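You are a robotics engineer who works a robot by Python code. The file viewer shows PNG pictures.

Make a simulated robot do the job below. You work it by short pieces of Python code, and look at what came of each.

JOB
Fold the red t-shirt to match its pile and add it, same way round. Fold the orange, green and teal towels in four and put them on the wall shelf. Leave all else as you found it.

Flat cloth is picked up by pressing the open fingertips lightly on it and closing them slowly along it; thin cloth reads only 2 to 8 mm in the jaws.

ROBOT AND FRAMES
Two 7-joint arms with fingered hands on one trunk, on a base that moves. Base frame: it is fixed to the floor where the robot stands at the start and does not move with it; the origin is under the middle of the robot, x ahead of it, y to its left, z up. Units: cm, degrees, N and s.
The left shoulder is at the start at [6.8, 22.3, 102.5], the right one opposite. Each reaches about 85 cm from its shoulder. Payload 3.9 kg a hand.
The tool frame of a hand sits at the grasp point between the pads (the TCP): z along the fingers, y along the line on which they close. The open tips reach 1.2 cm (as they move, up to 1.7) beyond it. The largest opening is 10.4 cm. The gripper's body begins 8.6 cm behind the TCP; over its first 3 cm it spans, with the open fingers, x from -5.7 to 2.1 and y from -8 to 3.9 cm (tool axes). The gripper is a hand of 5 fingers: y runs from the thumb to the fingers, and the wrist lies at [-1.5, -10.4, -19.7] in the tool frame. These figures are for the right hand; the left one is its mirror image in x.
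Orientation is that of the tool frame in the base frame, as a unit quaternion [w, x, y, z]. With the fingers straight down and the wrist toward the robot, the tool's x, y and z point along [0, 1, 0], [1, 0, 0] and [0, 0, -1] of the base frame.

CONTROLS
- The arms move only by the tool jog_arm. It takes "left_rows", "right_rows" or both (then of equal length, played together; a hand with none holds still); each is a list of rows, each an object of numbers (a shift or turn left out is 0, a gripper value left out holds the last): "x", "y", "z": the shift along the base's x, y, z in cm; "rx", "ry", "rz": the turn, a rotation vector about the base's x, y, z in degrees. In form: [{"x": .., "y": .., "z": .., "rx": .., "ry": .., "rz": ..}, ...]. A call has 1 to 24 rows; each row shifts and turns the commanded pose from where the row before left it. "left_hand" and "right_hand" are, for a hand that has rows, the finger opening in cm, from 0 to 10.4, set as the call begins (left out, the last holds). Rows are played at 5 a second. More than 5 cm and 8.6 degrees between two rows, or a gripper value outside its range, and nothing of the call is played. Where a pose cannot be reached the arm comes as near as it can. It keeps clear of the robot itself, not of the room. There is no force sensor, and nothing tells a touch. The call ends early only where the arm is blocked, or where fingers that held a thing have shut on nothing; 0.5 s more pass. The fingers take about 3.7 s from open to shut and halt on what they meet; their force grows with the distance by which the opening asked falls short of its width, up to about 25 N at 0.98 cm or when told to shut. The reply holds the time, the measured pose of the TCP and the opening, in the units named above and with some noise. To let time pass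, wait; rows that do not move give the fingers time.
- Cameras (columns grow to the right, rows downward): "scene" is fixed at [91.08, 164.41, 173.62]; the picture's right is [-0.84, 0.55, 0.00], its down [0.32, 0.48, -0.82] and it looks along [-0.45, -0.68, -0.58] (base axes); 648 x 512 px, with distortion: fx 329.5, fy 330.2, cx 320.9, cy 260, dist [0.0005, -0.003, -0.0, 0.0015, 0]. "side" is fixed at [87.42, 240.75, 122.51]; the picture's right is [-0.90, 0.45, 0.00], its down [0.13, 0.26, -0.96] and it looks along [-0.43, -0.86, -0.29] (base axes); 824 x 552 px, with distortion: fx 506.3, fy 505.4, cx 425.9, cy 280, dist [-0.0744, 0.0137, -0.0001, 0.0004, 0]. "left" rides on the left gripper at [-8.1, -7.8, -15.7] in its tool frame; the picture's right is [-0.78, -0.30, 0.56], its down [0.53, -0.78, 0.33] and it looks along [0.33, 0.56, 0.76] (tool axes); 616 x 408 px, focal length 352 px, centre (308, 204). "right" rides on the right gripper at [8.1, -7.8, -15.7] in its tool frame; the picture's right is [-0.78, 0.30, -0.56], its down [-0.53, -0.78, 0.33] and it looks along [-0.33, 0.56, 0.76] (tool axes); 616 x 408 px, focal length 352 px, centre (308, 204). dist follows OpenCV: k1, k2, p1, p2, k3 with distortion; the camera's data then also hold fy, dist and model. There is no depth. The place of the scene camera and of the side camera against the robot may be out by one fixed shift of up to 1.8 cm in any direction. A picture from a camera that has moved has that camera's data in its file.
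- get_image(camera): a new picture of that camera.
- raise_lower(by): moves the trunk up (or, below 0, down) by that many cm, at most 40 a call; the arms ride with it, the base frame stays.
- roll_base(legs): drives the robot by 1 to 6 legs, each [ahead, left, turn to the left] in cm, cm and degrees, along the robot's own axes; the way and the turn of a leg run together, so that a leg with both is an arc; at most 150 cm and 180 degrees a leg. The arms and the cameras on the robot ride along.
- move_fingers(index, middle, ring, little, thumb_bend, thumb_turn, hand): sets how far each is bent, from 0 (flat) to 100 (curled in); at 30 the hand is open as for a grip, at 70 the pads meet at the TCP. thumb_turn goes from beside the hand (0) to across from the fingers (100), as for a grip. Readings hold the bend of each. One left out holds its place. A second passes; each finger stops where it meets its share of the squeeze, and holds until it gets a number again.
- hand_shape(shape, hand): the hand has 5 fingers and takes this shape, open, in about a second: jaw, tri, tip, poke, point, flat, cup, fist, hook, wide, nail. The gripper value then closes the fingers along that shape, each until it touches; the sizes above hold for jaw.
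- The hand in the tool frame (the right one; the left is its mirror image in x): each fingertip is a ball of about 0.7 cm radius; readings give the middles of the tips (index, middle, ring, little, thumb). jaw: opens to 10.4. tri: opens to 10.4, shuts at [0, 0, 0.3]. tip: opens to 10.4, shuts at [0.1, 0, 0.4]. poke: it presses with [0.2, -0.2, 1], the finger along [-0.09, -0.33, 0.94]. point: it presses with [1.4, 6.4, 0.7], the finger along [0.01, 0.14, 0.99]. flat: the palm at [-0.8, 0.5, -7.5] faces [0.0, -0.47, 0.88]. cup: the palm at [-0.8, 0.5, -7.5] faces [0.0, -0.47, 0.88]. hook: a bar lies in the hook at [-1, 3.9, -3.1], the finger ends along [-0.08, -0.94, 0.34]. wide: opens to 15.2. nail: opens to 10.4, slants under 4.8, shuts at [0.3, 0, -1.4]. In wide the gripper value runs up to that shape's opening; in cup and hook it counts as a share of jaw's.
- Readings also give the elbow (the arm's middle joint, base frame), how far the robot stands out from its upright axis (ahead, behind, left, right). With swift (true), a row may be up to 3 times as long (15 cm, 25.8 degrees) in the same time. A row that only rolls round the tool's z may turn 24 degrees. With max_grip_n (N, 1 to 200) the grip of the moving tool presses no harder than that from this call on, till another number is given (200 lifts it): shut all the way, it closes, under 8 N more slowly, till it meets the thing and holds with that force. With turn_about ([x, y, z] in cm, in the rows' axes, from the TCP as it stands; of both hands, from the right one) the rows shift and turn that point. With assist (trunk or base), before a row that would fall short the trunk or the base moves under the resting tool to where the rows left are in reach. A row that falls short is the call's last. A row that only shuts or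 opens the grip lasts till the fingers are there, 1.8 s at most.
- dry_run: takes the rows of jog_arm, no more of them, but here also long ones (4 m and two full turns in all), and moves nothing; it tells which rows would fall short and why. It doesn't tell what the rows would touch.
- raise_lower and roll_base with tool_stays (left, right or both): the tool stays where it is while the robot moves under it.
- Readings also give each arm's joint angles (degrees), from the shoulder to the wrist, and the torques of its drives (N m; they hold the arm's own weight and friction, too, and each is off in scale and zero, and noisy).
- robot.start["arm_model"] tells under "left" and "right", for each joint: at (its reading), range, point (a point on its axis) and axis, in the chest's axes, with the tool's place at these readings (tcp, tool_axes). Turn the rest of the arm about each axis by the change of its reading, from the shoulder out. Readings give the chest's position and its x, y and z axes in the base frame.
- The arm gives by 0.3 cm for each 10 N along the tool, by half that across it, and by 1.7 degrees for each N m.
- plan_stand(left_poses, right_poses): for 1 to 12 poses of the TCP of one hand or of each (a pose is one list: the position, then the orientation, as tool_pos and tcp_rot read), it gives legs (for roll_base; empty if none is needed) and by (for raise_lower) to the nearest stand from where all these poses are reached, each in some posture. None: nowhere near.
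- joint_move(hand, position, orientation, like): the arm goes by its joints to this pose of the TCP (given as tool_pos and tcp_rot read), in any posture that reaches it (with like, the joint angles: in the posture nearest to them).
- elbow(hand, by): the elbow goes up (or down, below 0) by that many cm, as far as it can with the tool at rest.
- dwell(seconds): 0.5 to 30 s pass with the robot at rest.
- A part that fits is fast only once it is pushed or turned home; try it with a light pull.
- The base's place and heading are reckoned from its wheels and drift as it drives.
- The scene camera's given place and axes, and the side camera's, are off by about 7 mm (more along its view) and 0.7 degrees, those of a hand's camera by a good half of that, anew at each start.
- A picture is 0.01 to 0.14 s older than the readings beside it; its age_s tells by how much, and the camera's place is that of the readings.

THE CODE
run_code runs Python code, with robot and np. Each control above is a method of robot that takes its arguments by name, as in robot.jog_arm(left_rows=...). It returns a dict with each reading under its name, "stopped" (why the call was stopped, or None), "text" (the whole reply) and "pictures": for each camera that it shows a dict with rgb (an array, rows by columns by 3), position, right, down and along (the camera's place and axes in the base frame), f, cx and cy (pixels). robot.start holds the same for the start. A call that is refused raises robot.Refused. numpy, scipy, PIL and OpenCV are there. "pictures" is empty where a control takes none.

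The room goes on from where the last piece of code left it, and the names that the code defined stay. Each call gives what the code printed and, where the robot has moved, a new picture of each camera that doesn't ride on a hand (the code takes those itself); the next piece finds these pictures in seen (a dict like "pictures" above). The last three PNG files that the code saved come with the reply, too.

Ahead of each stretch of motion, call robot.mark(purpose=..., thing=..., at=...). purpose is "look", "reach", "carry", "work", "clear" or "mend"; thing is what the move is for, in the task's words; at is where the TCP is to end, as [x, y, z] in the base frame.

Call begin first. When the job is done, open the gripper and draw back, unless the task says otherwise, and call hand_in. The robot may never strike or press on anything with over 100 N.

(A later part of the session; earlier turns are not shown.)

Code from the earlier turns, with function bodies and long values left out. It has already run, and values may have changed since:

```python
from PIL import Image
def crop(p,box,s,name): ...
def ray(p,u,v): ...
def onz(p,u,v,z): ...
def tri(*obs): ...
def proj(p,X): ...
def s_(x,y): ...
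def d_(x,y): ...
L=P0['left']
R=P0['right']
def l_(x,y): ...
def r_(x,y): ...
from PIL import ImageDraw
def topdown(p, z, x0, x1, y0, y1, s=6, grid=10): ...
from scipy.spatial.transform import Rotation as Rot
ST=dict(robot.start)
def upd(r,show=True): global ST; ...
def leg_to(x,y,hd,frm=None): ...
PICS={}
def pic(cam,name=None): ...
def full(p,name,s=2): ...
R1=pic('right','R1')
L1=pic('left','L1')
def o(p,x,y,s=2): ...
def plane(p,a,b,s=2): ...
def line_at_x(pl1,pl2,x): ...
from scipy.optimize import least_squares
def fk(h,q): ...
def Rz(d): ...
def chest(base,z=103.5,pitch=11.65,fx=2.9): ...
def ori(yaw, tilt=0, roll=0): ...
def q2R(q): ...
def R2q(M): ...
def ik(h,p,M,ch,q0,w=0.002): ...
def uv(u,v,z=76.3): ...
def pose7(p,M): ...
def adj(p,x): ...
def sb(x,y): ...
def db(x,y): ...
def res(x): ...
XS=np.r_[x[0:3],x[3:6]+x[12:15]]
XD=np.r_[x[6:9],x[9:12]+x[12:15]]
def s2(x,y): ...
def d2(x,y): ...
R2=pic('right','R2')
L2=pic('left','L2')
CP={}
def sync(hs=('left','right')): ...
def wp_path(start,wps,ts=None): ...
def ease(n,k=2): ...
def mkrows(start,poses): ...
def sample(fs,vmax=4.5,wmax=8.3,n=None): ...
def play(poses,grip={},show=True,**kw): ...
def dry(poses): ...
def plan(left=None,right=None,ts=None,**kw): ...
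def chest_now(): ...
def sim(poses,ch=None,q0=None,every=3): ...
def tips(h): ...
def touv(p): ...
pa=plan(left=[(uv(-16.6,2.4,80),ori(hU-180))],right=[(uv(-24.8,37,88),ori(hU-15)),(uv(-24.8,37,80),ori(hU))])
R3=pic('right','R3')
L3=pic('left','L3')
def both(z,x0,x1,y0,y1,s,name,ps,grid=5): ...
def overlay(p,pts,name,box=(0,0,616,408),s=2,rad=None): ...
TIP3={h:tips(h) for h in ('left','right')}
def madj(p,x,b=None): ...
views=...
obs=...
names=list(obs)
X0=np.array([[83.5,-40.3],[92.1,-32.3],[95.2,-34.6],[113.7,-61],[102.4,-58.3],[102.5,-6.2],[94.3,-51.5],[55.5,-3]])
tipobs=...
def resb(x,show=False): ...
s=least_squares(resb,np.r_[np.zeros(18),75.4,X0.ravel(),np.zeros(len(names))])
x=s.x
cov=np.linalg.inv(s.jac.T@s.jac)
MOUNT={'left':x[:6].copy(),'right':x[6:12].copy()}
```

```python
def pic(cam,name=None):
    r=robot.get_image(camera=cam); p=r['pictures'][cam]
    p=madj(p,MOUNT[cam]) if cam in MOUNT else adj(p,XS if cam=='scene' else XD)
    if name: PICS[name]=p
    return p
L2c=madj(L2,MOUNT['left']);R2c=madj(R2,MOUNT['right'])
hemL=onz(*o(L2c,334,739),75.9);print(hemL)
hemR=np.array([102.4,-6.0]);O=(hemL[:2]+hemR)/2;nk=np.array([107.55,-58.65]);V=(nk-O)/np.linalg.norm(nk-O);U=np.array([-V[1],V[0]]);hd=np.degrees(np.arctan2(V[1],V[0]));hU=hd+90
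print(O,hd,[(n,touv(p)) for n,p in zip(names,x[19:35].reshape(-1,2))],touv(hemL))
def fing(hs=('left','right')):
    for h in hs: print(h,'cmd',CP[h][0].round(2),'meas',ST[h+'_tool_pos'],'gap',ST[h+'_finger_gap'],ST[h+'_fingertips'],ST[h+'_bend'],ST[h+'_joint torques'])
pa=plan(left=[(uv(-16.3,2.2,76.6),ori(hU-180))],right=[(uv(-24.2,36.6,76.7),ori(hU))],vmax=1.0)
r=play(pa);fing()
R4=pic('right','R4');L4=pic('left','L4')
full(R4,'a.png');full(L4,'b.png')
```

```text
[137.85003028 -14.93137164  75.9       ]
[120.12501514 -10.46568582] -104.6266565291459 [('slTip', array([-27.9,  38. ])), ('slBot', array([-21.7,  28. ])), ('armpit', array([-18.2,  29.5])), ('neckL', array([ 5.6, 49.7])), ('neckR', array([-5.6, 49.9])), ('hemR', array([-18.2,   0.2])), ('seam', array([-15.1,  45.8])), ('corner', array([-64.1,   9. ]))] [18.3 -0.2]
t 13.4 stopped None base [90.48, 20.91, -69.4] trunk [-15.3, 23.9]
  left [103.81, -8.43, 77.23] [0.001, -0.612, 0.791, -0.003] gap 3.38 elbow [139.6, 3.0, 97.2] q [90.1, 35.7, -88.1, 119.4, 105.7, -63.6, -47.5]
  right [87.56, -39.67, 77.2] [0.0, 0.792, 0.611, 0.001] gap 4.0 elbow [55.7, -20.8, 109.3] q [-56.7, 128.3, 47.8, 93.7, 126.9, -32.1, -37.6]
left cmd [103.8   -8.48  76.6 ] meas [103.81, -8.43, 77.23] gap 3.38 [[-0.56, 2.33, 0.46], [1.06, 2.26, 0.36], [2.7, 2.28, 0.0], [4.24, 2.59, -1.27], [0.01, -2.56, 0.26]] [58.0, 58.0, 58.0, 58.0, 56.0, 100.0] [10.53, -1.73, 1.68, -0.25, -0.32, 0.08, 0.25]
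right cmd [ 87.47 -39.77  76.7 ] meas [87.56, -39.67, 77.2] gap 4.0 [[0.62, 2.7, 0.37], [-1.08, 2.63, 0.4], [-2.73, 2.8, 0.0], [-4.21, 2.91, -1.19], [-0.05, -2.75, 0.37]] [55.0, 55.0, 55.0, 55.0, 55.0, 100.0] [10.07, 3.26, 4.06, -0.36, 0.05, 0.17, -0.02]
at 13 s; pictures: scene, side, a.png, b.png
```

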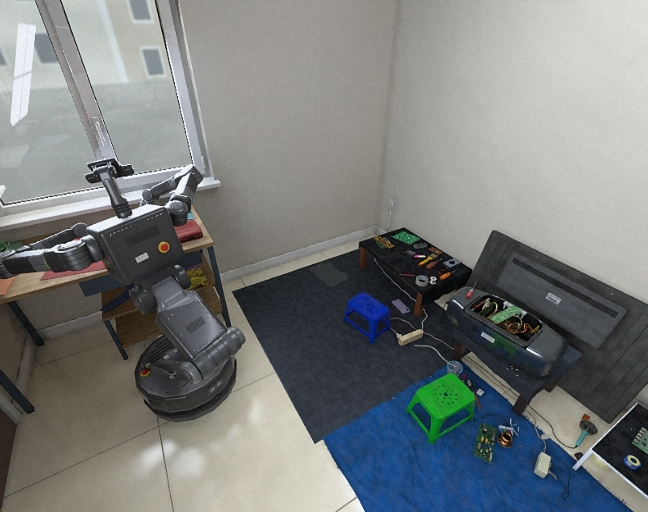

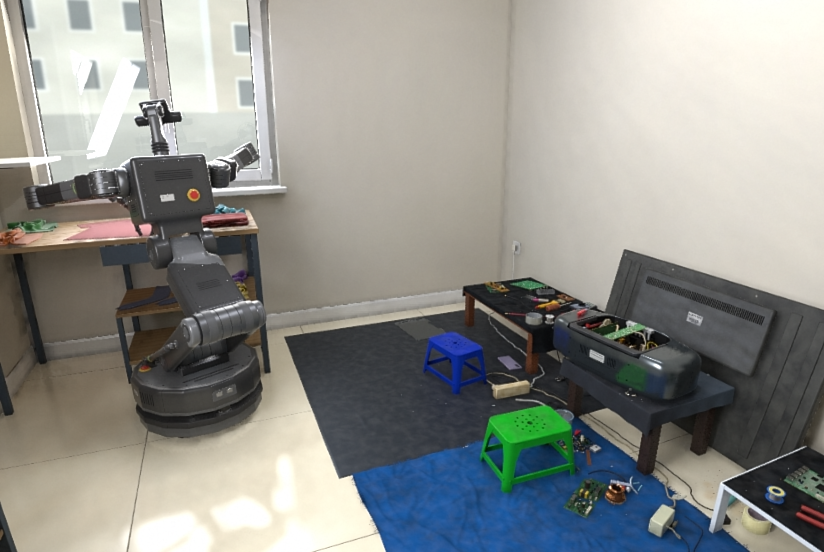

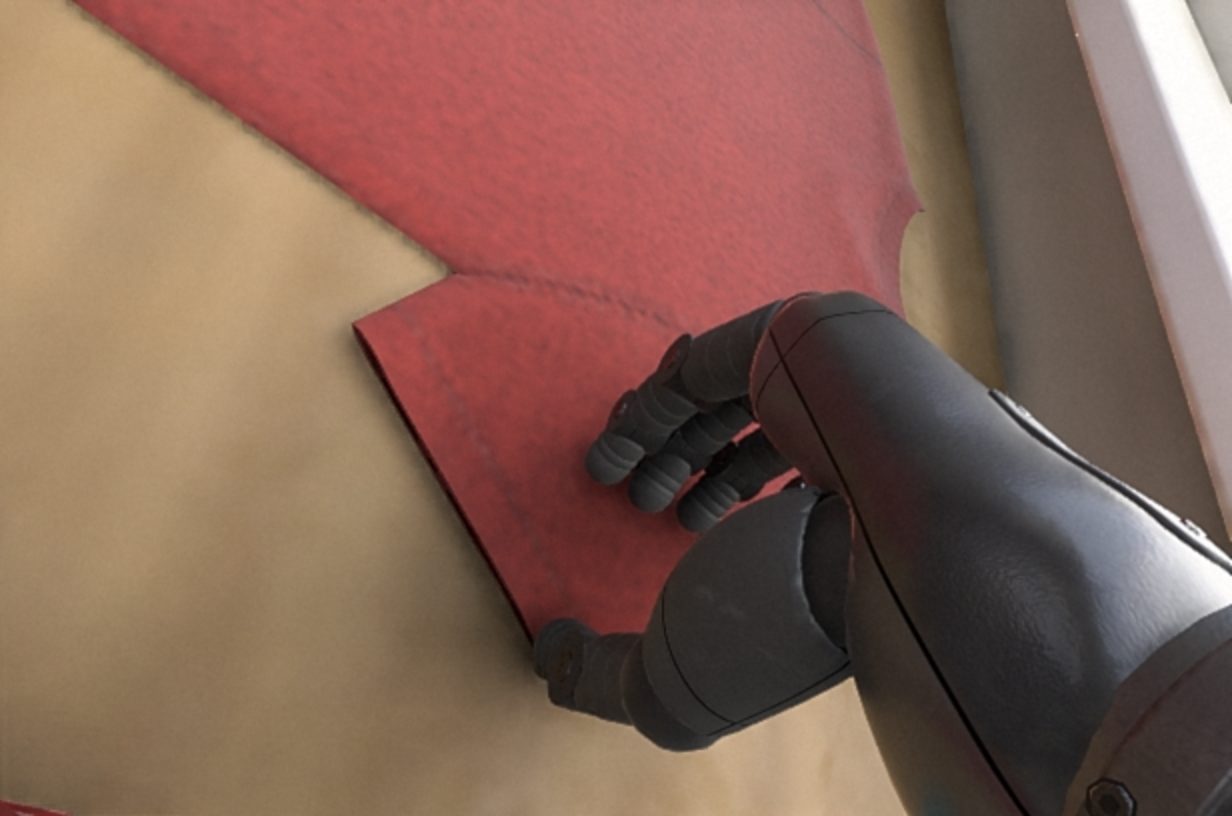

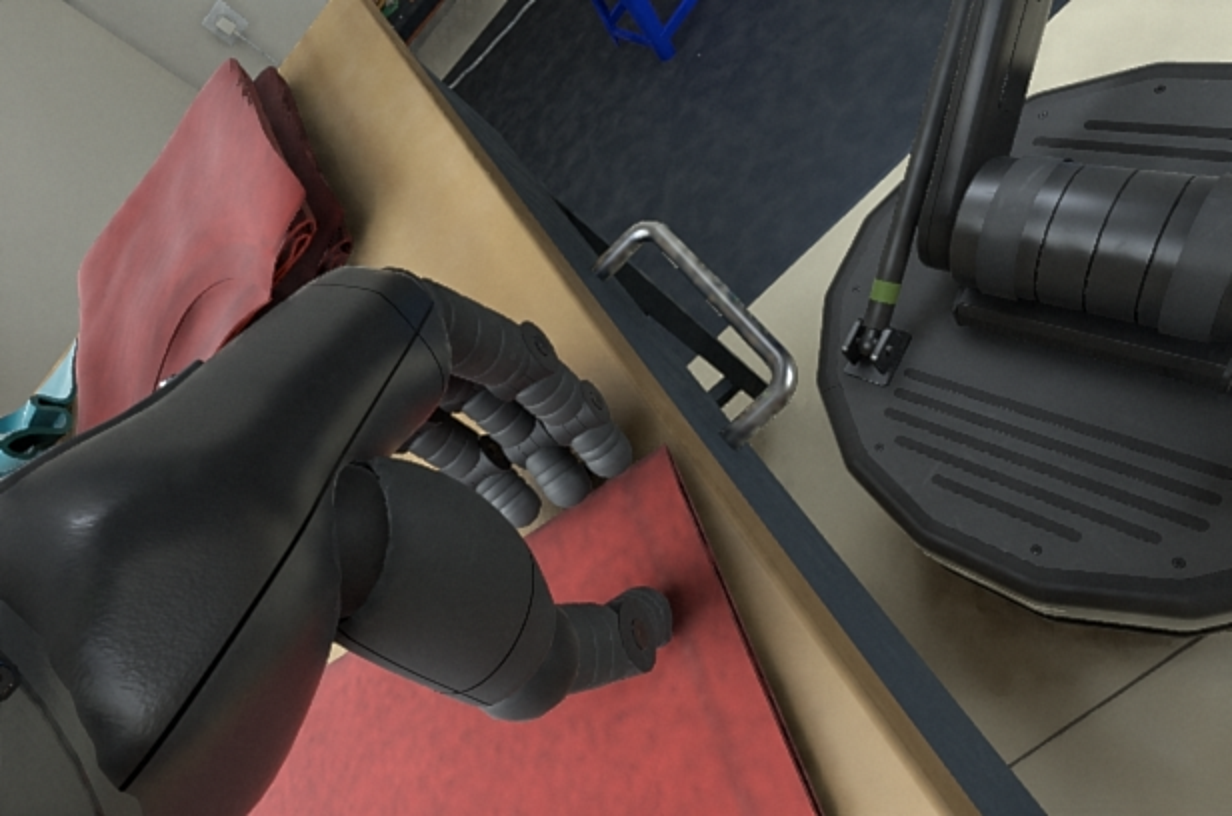

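```python
ZT=77.1
def lin(h,dp,n,hold=0,dz0=0):
    p,M=CP[h];dp=np.array(dp,float)
    return [(p+dp*min(1,(i+1)/n)+np.array([0,0,dz0]),M) for i in range(n+hold)]
robot.mark(purpose='work',thing='red t-shirt',at=[float(x) for x in uv(-14.8,2.2,77)])
pa={'left':lin('left',np.r_[U*1.4,0],5,4,0.3),'right':lin('right',np.r_[U*1.75,0],6,3,0.2)}
r=play(pa,grip={'left':0,'right':0});fing()
R4=pic('right','R4');L4=pic('left','L4')
full(R4,'a.png');full(L4,'b.png')
```

```text
t 15.8 stopped None base [90.48, 20.91, -69.4] trunk [-15.3, 23.9]
  left [105.1, -8.85, 77.3] [-0.002, -0.612, 0.791, 0.001] gap 0.0 elbow [140.3, 3.8, 97.5] q [91.1, 37.6, -88.3, 118.7, 108.0, -64.0, -50.5]
  right [89.28, -40.11, 77.3] [0.001, 0.791, 0.612, 0.002] gap 0.0 elbow [57.1, -21.5, 109.4] q [-57.0, 130.9, 48.4, 92.4, 127.3, -31.7, -36.2]
left cmd [105.15  -8.83  76.9 ] meas [105.1, -8.85, 77.3] gap 0.0 [[-0.68, 0.37, 0.5], [0.91, 0.21, 0.52], [2.8, -0.04, 0.07], [4.33, 0.28, -1.24], [-0.05, -0.94, 0.35]] [69.0, 71.0, 72.0, 72.0, 69.0, 100.0] [11.22, -1.28, 3.04, 0.29, 0.38, -0.01, 0.35]
right cmd [ 89.16 -40.21  76.9 ] meas [89.28, -40.11, 77.3] gap 0.0 [[0.45, 0.58, 0.51], [-1.01, 0.22, 0.46], [-2.73, -0.04, 0.15], [-4.33, 0.15, -1.23], [-0.11, -0.92, 0.4]] [69.0, 71.0, 72.0, 72.0, 70.0, 100.0] [11.26, 2.45, 5.46, -1.18, 0.13, 0.3, -0.09]
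at 16 s; pictures: scene, side, a.png, b.png
```

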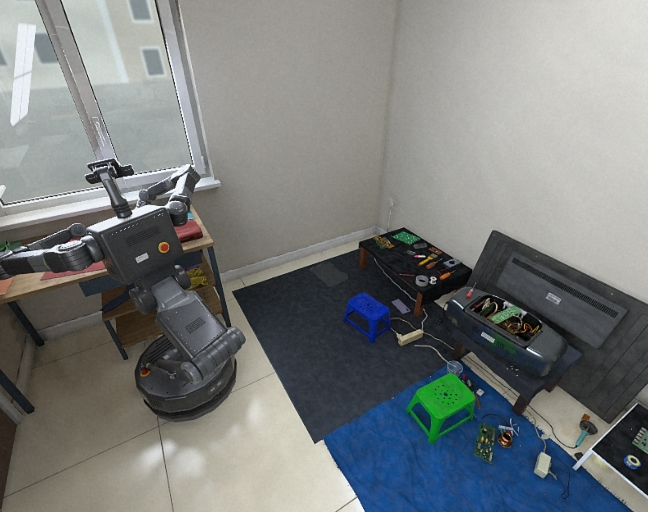

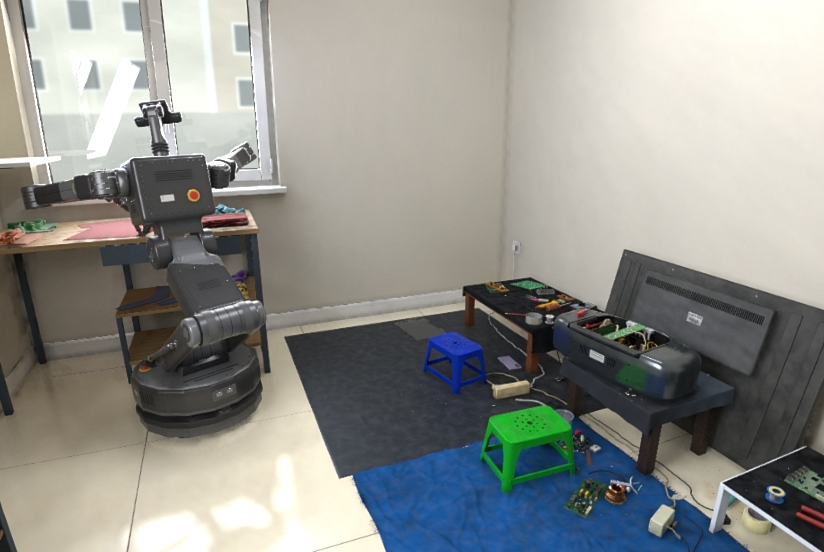

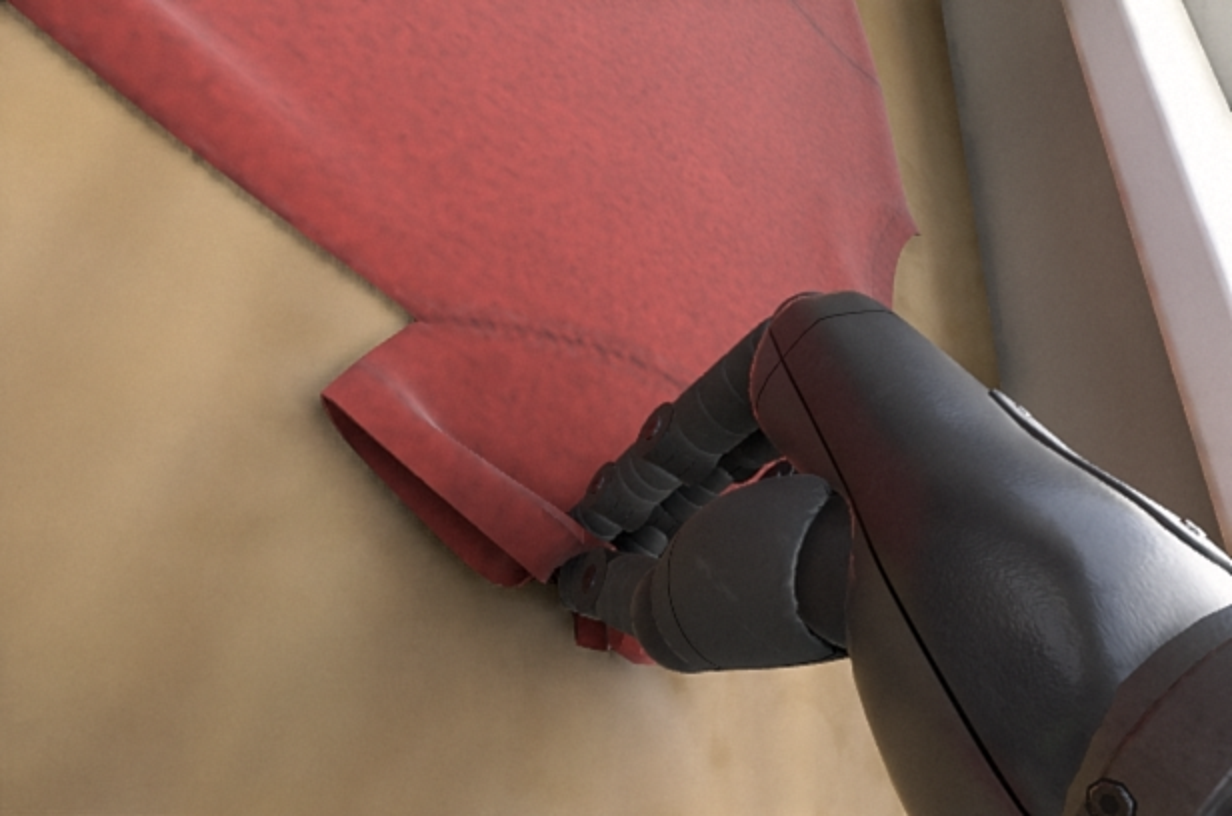

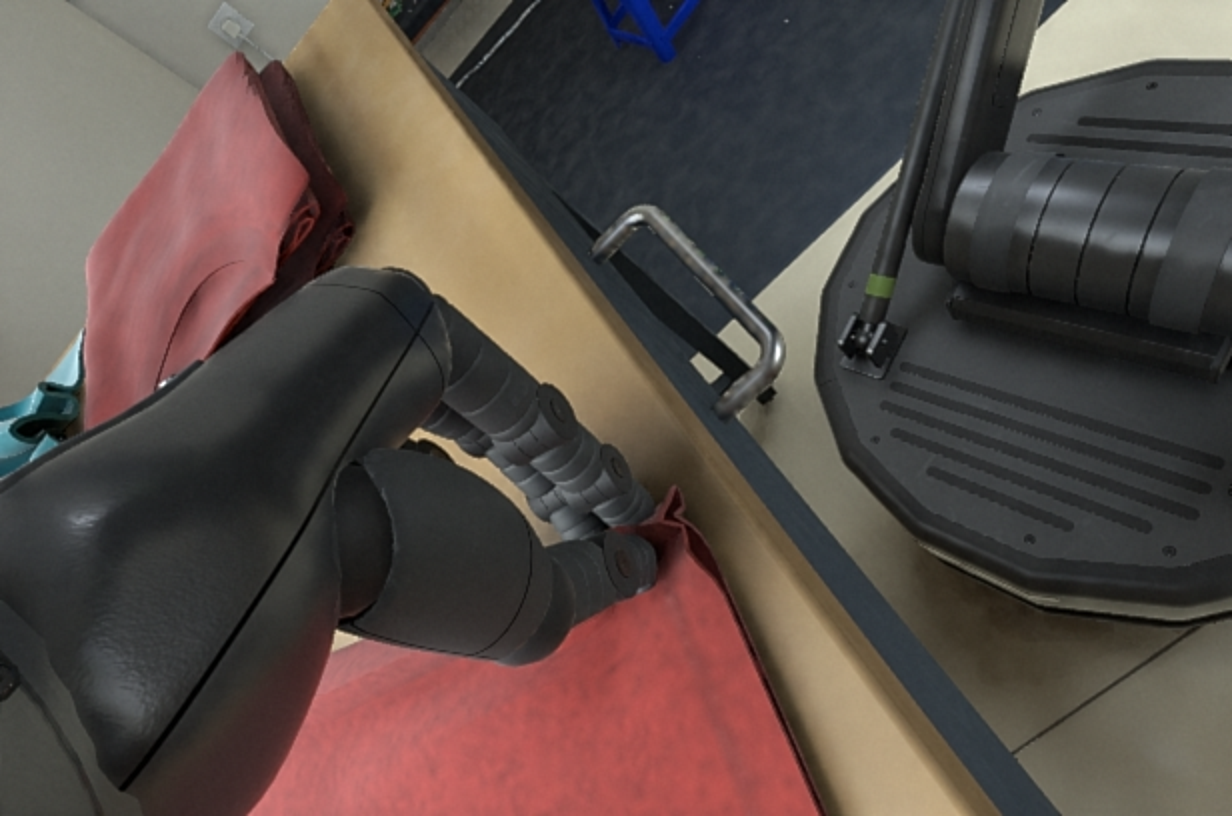

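```python
def arc(u0,u1,v0,v1,z0,z1,hgt,ori0,ori1):
    def f(s):
        th=np.pi*s;w=(1-np.cos(th))/2;w=.75*w+.25*s
        a=np.array(ori0)+(np.array(ori1)-np.array(ori0))*s
        return uv(u0+(u1-u0)*w,v0+(v1-v0)*w,z0+(z1-z0)*s+hgt*np.sin(th)),ori(*a)
    return f
fl=arc(-14.9,-5.6,2.2,2.2,77.2,78.4,3.2,(hU-180,0,0),(hU-180,35,0))
fr=arc(-22.45,1.6,36.6,36.6,77.2,79.0,9.3,(hU,0,0),(hU-14,-8,0))
N=18;ss=np.linspace(0,1,N+1)[1:]
pa={'left':[fl(s) for s in ss],'right':[fr(s) for s in ss]}
dry(pa);sim(pa,every=4)
robot.mark(purpose='work',thing='red t-shirt',at=[float(x) for x in fl(1)[0]])
r=play({h:pa[h][:8] for h in pa});fing()
R4=pic('right','R4');L4=pic('left','L4')
full(R4,'a.png');full(L4,'b.png')
```

```text
18 rows: right hand would fall short: row 10, 11, 12, 13, 14, 15, 16, 17, 18 (row 10: joint 1, 2 at its end (1 is at the shoulder); short by 1.8 cm and 1.0 degrees; another posture of the arm reaches the last pose; with assist the robot looks for a place from which the rows are in reach)
left fingertips at the last pose, as now bent (base frame): [[113.7, -10.4, 78.3], [113.5, -11.9, 78.2], [113.4, -13.8, 78.4], [113.6, -15.4, 79.6], [114.8, -11.2, 77.7]]
right fingertips at the last pose, as now bent (base frame): [[113.1, -45.9, 78.5], [112.1, -47.2, 78.6], [111.1, -48.5, 79.0], [110.7, -50.1, 80.3], [111.6, -45.8, 78.8]]
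l 0 [105.  -9.  78.] q [ 91.  38. -87. 118. 110. -64. -52.] err 0.0 elb [141.   4.  97.] wr [116. -13.  97.]
l 4 [107.  -9.  80.] q [ 88.  43. -82. 115. 120. -67. -61.] err 0.0 elb [142.   6.  97.] wr [120. -14.  98.]
l 8 [110. -10.  81.] q [ 85.  47. -78. 109. 129. -71. -72.] err 0.0 elb [143.   9.  96.] wr [125. -15.  97.]
l 12 [112. -11.  81.] q [ 80.  49. -76. 102. 137. -76. -82.] err 0.0 elb [143.  10.  94.] wr [129. -17.  94.]
l 16 [114. -11.  79.] q [ 75.  49. -74.  94. 143. -80. -90.] err 0.0 elb [143.  11.  92.] wr [132. -18.  90.]
l 17 [114. -11.  78.] q [ 74.  48. -74.  93. 144. -81. -92.] err 0.0 elb [143.  11.  92.] wr [133. -18.  89.]
r 0 [ 90. -40.  79.] q [-54. 132.  48.  92. 127. -33. -34.] err 0.0 elb [ 57. -21. 110.] wr [ 79. -39.  99.]
r 4 [ 94. -41.  85.] q [-49. 140.  48.  87. 129. -38. -25.] err 0.0 elb [ 61. -22. 114.] wr [ 84. -40. 105.]
r 8 [101. -43.  87.] q [-64. 145.  76.  78. 107. -54.  -8.] err 0.9 elb [ 65. -25. 109.] wr [ 91. -41. 108.]
r 9 [103. -44.  87.] q [-64. 145.  76.  79. 105. -52.  -5.] err 2.5 elb [ 65. -25. 109.] wr [ 91. -40. 108.]
r 10 [104. -44.  87.] q [-64. 145.  76.  81. 104. -50.  -3.] err 4.1 elb [ 65. -25. 109.] wr [ 92. -40. 107.]
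r 11 [106. -45.  86.] q [-64. 145.  75.  82. 102. -48.  -0.] err 5.6 elb [ 65. -25. 109.] wr [ 92. -39. 106.]
r 12 [108. -45.  86.] q [-64. 145.  74.  83. 101. -45.   2.] err 7.1 elb [ 65. -25. 109.] wr [ 92. -39. 106.]
r 13 [109. -45.  85.] q [-64. 145.  72.  84. 100. -43.   4.] err 8.5 elb [ 65. -25. 109.] wr [ 92. -38. 105.]
r 14 [110. -46.  83.] q [-64. 145.  71.  85.  99. -41.   6.] err 9.8 elb [ 65. -25. 108.] wr [ 92. -38. 104.]
r 15 [111. -46.  82.] q [-64. 145.  69.  86.  97. -39.   8.] err 10.9 elb [ 65. -25. 108.] wr [ 92. -38. 103.]
r 16 [112. -46.  81.] q [-64. 145.  67.  86.  96. -37.  10.] err 11.9 elb [ 65. -25. 108.] wr [ 92. -38. 102.]
r 17 [112. -46.  79.] q [-64. 145.  66.  87.  95. -35.  12.] err 12.7 elb [ 65. -25. 108.] wr [ 92. -37. 101.]
t 18.1 stopped None base [90.48, 20.91, -69.4] trunk [-15.3, 23.9]
  left [109.0, -9.76, 81.03] [-0.085, -0.605, 0.784, 0.108] gap 0.0 elbow [142.7, 8.6, 96.0] q [85.1, 46.4, -78.8, 111.4, 127.2, -69.6, -69.4]
  right [99.08, -42.67, 87.34] [-0.024, 0.824, 0.566, -0.018] gap 0.0 elbow [65.3, -23.4, 113.1] q [-54.2, 146.4, 59.8, 79.7, 120.7, -45.5, -14.2]
left cmd [108.94  -9.82  80.88] meas [109.0, -9.76, 81.03] gap 0.0 [[-0.68, 0.37, 0.5], [0.91, 0.21, 0.52], [2.8, -0.04, 0.07], [4.33, 0.28, -1.24], [-0.05, -0.94, 0.35]] [68.0, 71.0, 72.0, 72.0, 69.0, 100.0] [13.65, -0.91, 5.15, 0.71, 1.31, 0.13, 0.45]
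right cmd [ 98.96 -42.77  87.16] meas [99.08, -42.67, 87.34] gap 0.0 [[0.61, 0.48, 0.46], [-0.96, 0.14, 0.5], [-2.73, -0.04, 0.15], [-4.33, 0.15, -1.23], [0.04, -0.81, 0.39]] [69.0, 71.0, 72.0, 72.0, 70.0, 100.0] [16.75, 1.1, 7.31, -2.64, 0.29, 0.77, -0.08]
at 18 s; pictures: scene, side, a.png, b.png
```

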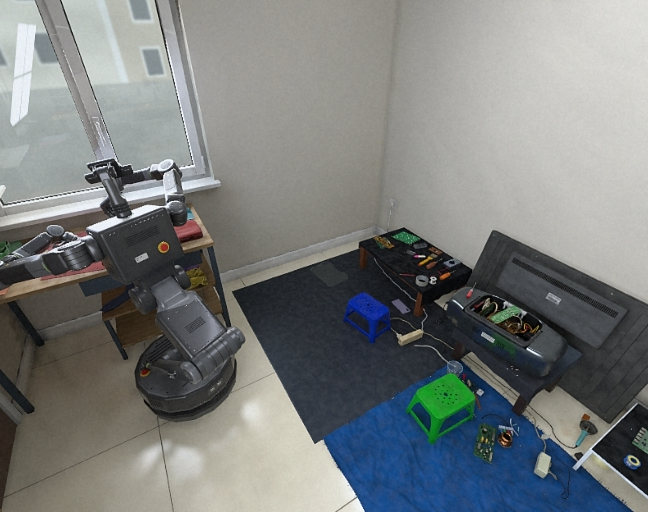

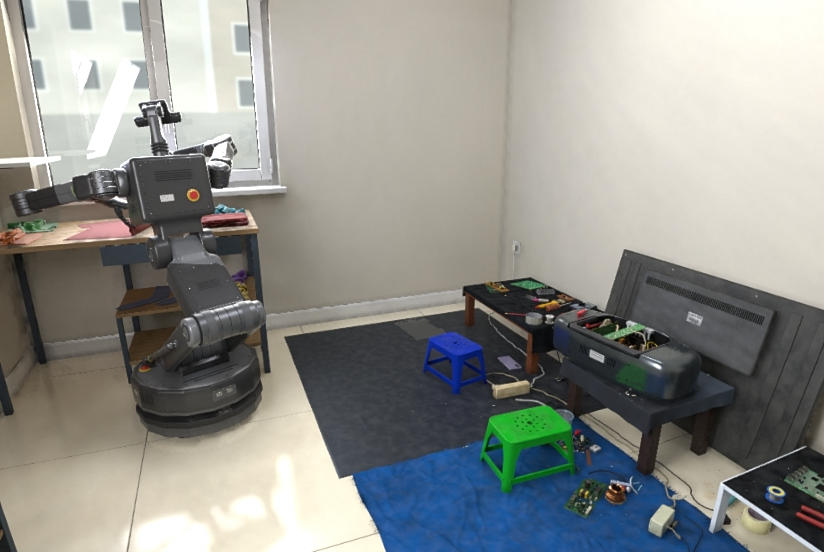

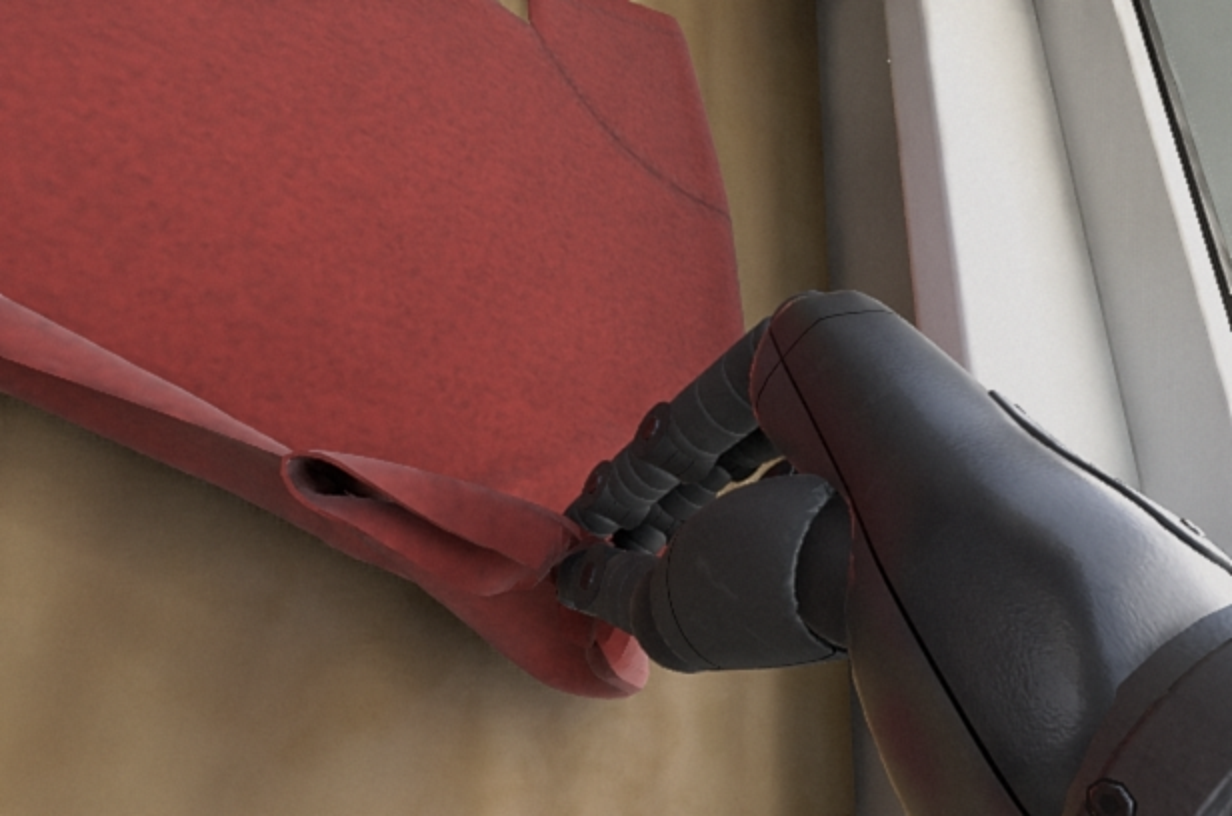

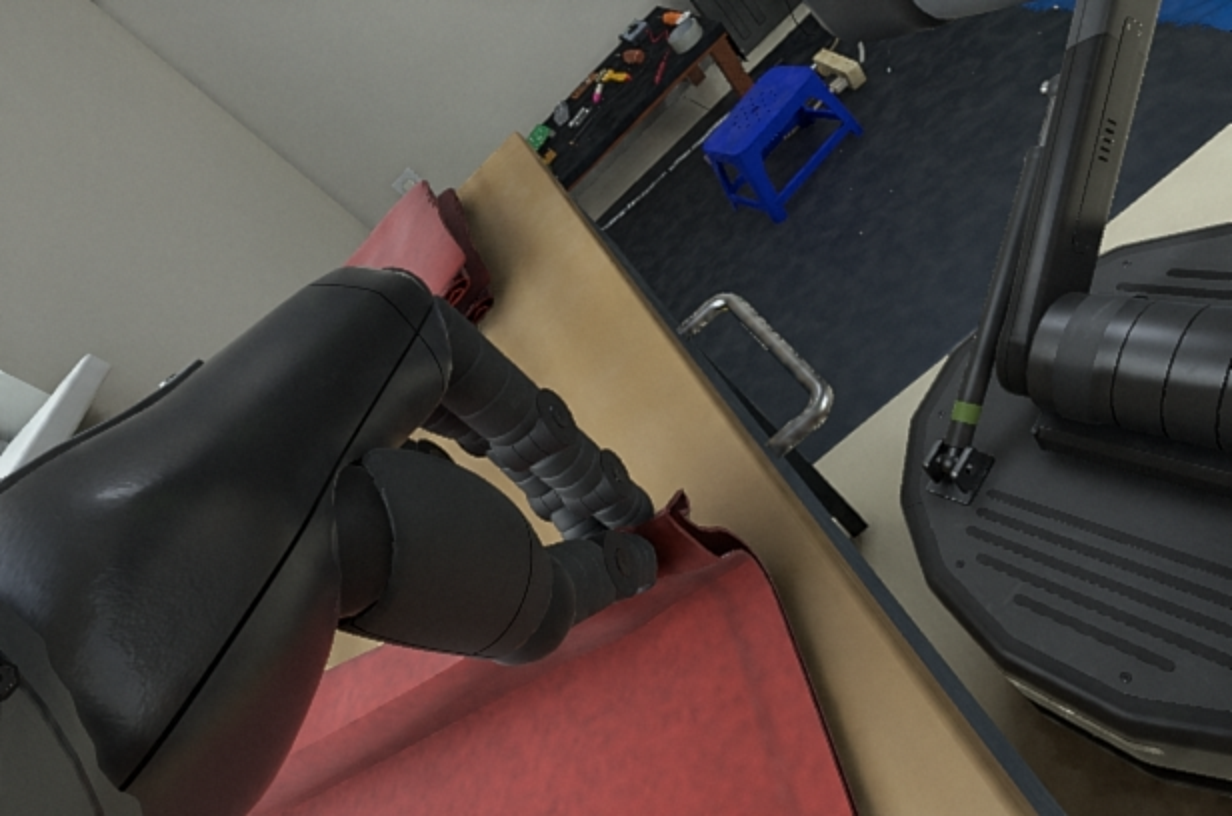

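```python
def simbase(b1,n=6):
    b0=np.array(ST['robot x, y, heading']);q={h:np.array(ST[h+'_joint angles']) for h in CP}
    for i in range(n):
        ch=chest(b0+(np.array(b1)-b0)*(i+1)/n)
        for h in q:
            q[h],e,pts=ik(h,*CP[h],ch,q[h],0.01)
            if e>.3 or i==n-1: print('base',i,h,q[h].round(0),round(e,1),pts[3].round(0))
    return q,ch
B=(99,15,-52)
qB,chB=simbase(B)
rest={h:pa[h][8:] for h in pa}
q2=sim(rest,chB,qB,every=3)
print('--- left flap')
for h,P,qq in (('right',(uv(24.2,36.6,77),ori(hU)),[110,40,-100,60,90,-50,-20]),('right',(uv(-1.6,36.6,78),ori(hU,35)),[110,40,-100,60,90,-50,-20]),('left',(uv(16.3,2.2,77),ori(hU)),[120,20,-110,110,50,-90,130]),('left',(uv(5.6,2.2,78),ori(hU,0)),[120,20,-110,110,50,-90,130]),('left',(uv(5.6,2.2,78),ori(hU,25)),[120,20,-110,110,50,-90,130])):
    q,e,pts=ik(h,*P,chB,np.array(qq,float));print(h,P[0].round(0),q.round(0),round(e,1),pts[3].round(0),pts[5].round(0))
```

```text
base 5 left [ 87.  18. -85. 111. 121. -64. -60.] 0.0 [146.   4.  95.]
base 5 right [-31.  96.  49. 115.  98. -60.  -2.] 0.0 [ 63. -27. 105.]
l 0 [110. -10.  81.] q [ 86.  20. -84. 110. 123. -65. -62.] err 0.0 elb [147.   5.  94.] wr [125. -15.  97.]
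l 3 [112. -11.  81.] q [ 82.  23. -81. 106. 128. -69. -70.] err 0.0 elb [147.   7.  92.] wr [128. -16.  95.]
l 6 [113. -11.  80.] q [ 78.  24. -79. 101. 132. -72. -77.] err 0.0 elb [147.   8.  90.] wr [131. -17.  92.]
l 9 [114. -11.  78.] q [ 73.  25. -78.  96. 135. -75. -83.] err 0.0 elb [147.   9.  88.] wr [133. -18.  89.]
r 0 [101. -43.  87.] q [-32. 101.  49. 113.  98. -58.   1.] err 0.0 elb [ 64. -29. 107.] wr [ 92. -41. 108.]
r 3 [106. -45.  86.] q [-38. 113.  49. 107.  99. -51.   8.] err 0.0 elb [ 70. -32. 111.] wr [ 98. -43. 107.]
r 6 [110. -46.  83.] q [-45. 123.  48. 102.  97. -45.  14.] err 0.0 elb [ 75. -34. 112.] wr [102. -43. 104.]
r 9 [112. -46.  79.] q [-52. 128.  47.  98.  94. -40.  20.] err 0.0 elb [ 78. -35. 111.] wr [105. -44. 100.]
--- left flap
right [134. -52.  77.] [ 97.  18. -92.  40. 102. -49. -21.] 0.0 [ 99. -34. 100.] [124. -51.  97.]
right [109. -45.  78.] [ 39.  77. -46. 107. 136. -11. -65.] 0.0 [ 64. -28.  95.] [ 90. -42.  88.]
left [135. -17.  77.] [ 112.   21. -112.  116.   64.  -95.  134.] 0.0 [148.   5. 107.] [126. -13.  97.]
left [125. -14.  78.] [ 111.    7. -107.  122.   72. -104.  152.] 0.0 [142.  -1. 108.] [115. -10.  98.]
left [125. -14.  78.] [ 117.  -14. -121.  119.   75. -113.  168.] 0.0 [132.  -6. 110.] [108.  -8.  91.]
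at 18 s; pictures: none, as the robot has not moved
```

```python
lg=leg_to(99,16,-53);print(lg)
r=upd(robot.roll_base(legs=[lg],tool_stays='both'));fing()
sync()
rest={h:pa[h][8:] for h in pa};dry(rest)
R4=pic('right','R4');L4=pic('left','L4')
full(R4,'a.png');full(L4,'b.png')
```

```text
[8.43597590175566, 5.118176643662529, 16.400000000000006]
t 21.5 stopped None base [98.83, 16.28, -52.6] trunk [-15.3, 23.8]
  left [109.26, -9.76, 80.97] [-0.085, -0.609, 0.782, 0.107] gap 0.0 elbow [146.6, 5.2, 94.8] q [86.9, 19.4, -84.2, 110.4, 120.9, -64.2, -60.1]
  right [99.59, -42.75, 87.25] [-0.024, 0.821, 0.57, -0.016] gap 0.0 elbow [63.5, -26.8, 107.4] q [-27.8, 100.6, 43.4, 112.2, 100.9, -56.5, -3.8]
left cmd [108.94  -9.82  80.88] meas [109.26, -9.76, 80.97] gap 0.0 [[-0.68, 0.37, 0.5], [0.91, 0.21, 0.52], [2.8, -0.04, 0.07], [4.33, 0.28, -1.24], [-0.05, -0.94, 0.35]] [68.0, 71.0, 72.0, 72.0, 69.0, 100.0] [13.37, -1.57, 5.33, 0.75, 1.25, 0.42, 0.42]
right cmd [ 98.96 -42.77  87.16] meas [99.59, -42.75, 87.25] gap 0.0 [[0.61, 0.48, 0.46], [-0.96, 0.14, 0.5], [-2.73, -0.04, 0.15], [-4.33, 0.15, -1.23], [0.04, -0.81, 0.39]] [69.0, 71.0, 72.0, 72.0, 70.0, 100.0] [8.2, 9.2, 7.95, -1.18, 0.21, 0.59, -0.03]
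10 rows: every row is in reach
left fingertips at the last pose, as now bent (base frame): [[113.7, -10.4, 78.2], [113.5, -11.9, 78.1], [113.4, -13.9, 78.3], [113.6, -15.5, 79.5], [114.8, -11.2, 77.6]]
right fingertips at the last pose, as now bent (base frame): [[113.1, -45.9, 78.4], [112.1, -47.2, 78.5], [111.1, -48.6, 78.9], [110.7, -50.2, 80.2], [111.7, -45.8, 78.7]]
at 22 s; pictures: scene, side, a.png, b.png
```

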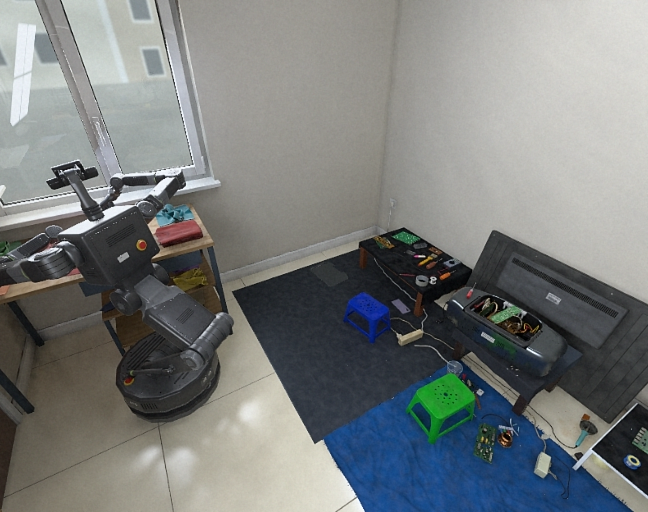

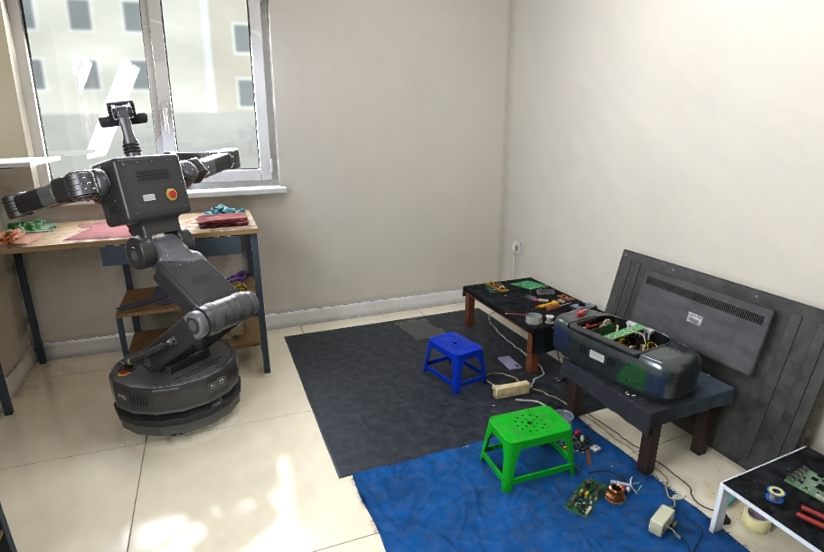

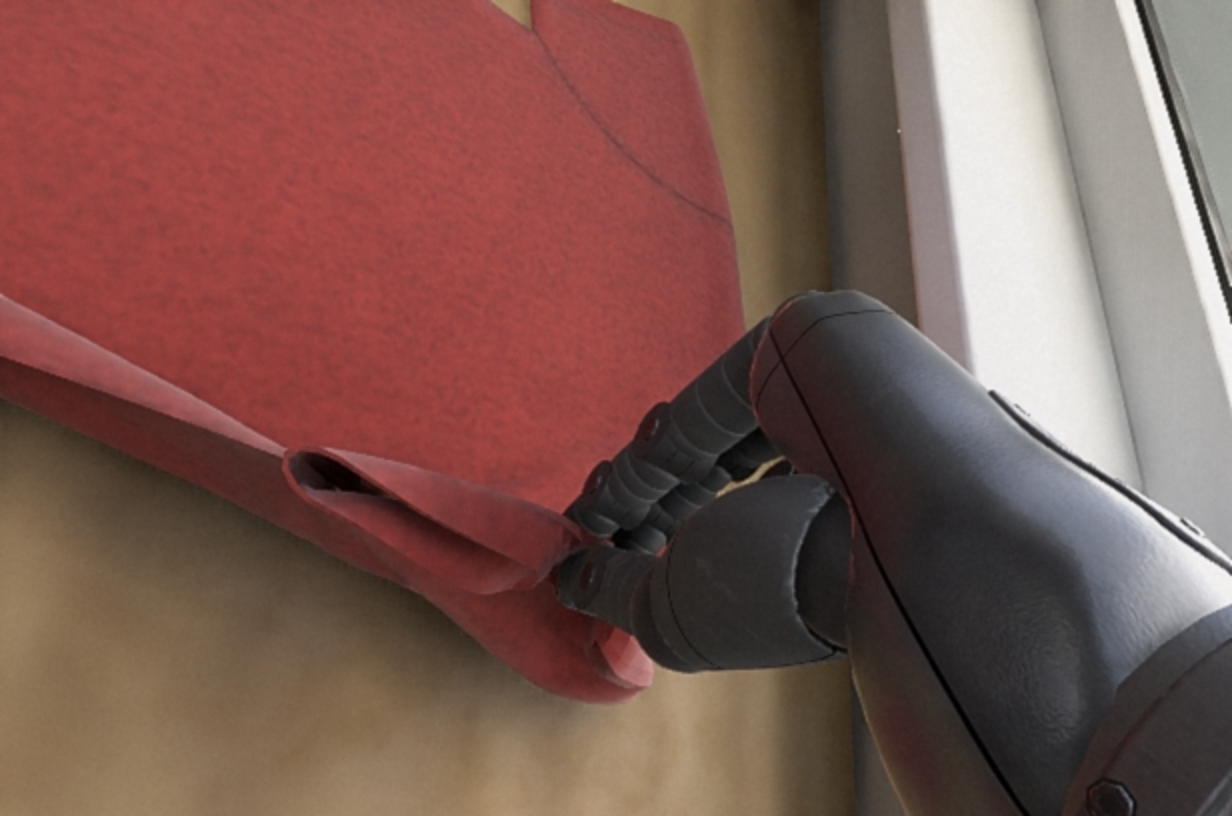

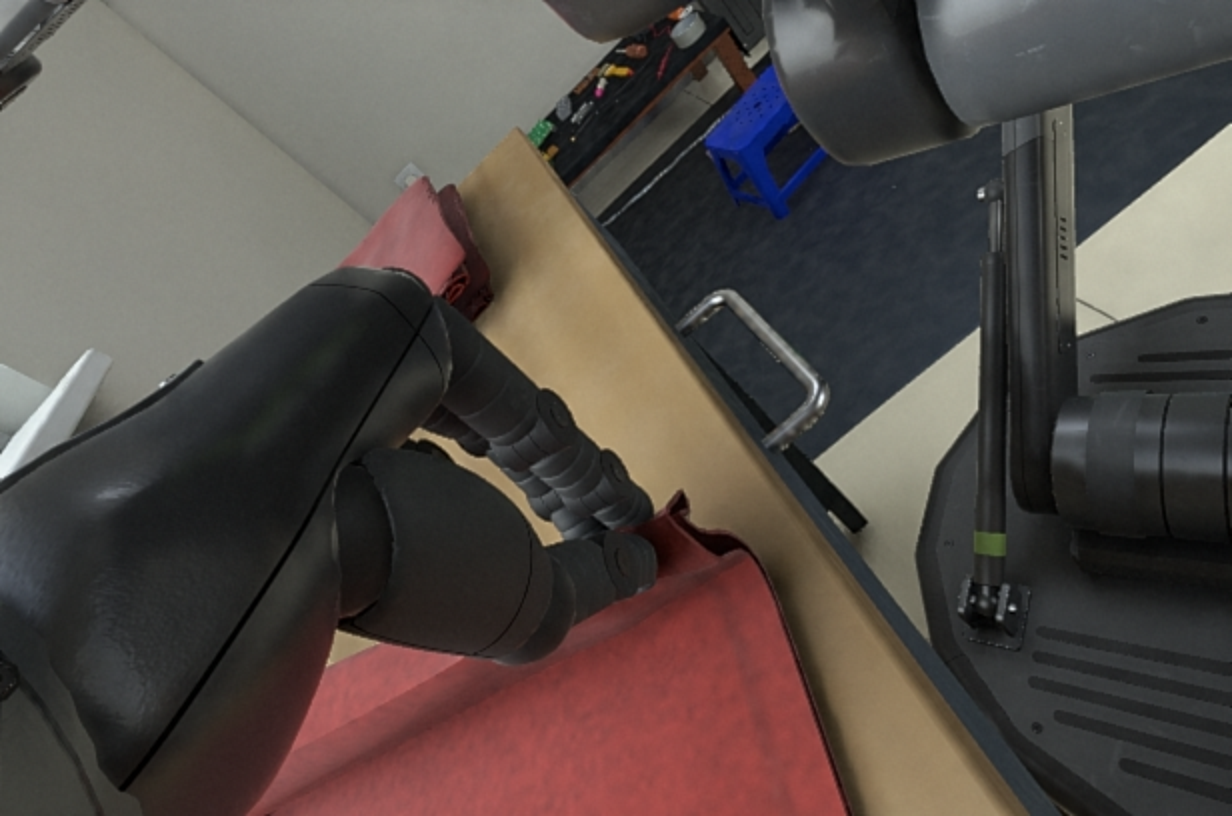

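```python
fr2=arc(-22.45,1.8,36.6,36.6,77.2,79.0,9.3,(hU-6,8,0),(hU-6,-20,0))
rest={'left':pa['left'][8:],'right':[fr2(s) for s in ss[8:]]}
r=dry(rest)
if 'every row' in r['text']:
    r=play(rest);fing()
    R4=pic('right','R4');L4=pic('left','L4')
    full(R4,'a.png');full(L4,'b.png')
    def topuv(p,z,u0,u1,v0,v1,s=12,grid=5):
        q=dict(p);A=np.array([[U[0],U[1],0],[-V[0],-V[1],0],[0,0,1]])
        for k in('right','down','along'): q[k]=A@np.array(p[k])
        q['position']=A@(np.array(p['position'])-np.r_[O,0])
        return topdown(q,z,u0,u1,-v1,-v0,s,grid)
    def bothuv(ps,z,name,box=(-30,30,-5,55),s=12):
        ims=[topuv(p,z,*box,s) for p in ps];im=Image.new('RGB',(ims[0].width*len(ims),ims[0].height))
        for i,a in enumerate(ims): im.paste(a,(i*a.width,0))
        im.save(name)
    bothuv([L4,R4],76.3,'c.png')
```

```text
10 rows: every row is in reach
left fingertips at the last pose, as now bent (base frame): [[113.7, -10.4, 78.2], [113.5, -11.9, 78.1], [113.4, -13.9, 78.3], [113.6, -15.5, 79.5], [114.8, -11.2, 77.6]]
right fingertips at the last pose, as now bent (base frame): [[113.1, -45.8, 78.4], [112.3, -47.2, 78.5], [111.6, -48.8, 78.9], [111.7, -50.5, 80.1], [111.8, -46.0, 78.9]]
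t 24.2 stopped None base [98.82, 16.29, -52.6] trunk [-15.3, 23.8]
  left [114.11, -11.21, 78.36] [-0.185, -0.583, 0.755, 0.237] gap 0.0 elbow [146.7, 9.6, 88.4] q [73.2, 24.4, -77.6, 95.4, 135.2, -75.5, -83.2]
  right [112.64, -46.26, 78.94] [-0.142, 0.809, 0.562, -0.098] gap 0.0 elbow [83.7, -34.1, 112.3] q [-53.1, 139.3, 46.0, 83.8, 114.2, -49.8, -1.9]
left cmd [114.15 -11.18  78.4 ] meas [114.11, -11.21, 78.36] gap 0.0 [[-0.68, 0.37, 0.5], [0.84, 0.24, 0.45], [2.8, -0.04, 0.07], [4.33, 0.28, -1.24], [-0.08, -0.8, 0.33]] [68.0, 71.0, 72.0, 72.0, 69.0, 100.0] [13.94, -1.43, 5.28, 1.03, 1.81, -0.09, 0.36]
right cmd [112.62 -46.33  79.  ] meas [112.64, -46.26, 78.94] gap 0.0 [[0.61, 0.48, 0.46], [-0.96, 0.14, 0.5], [-2.73, -0.04, 0.15], [-4.33, 0.15, -1.23], [0.04, -0.81, 0.39]] [69.0, 71.0, 72.0, 72.0, 70.0, 100.0] [15.05, 2.51, 7.08, -2.82, 0.14, 0.31, -0.05]
at 24 s; pictures: scene, side, a.png, b.png, c.png
```

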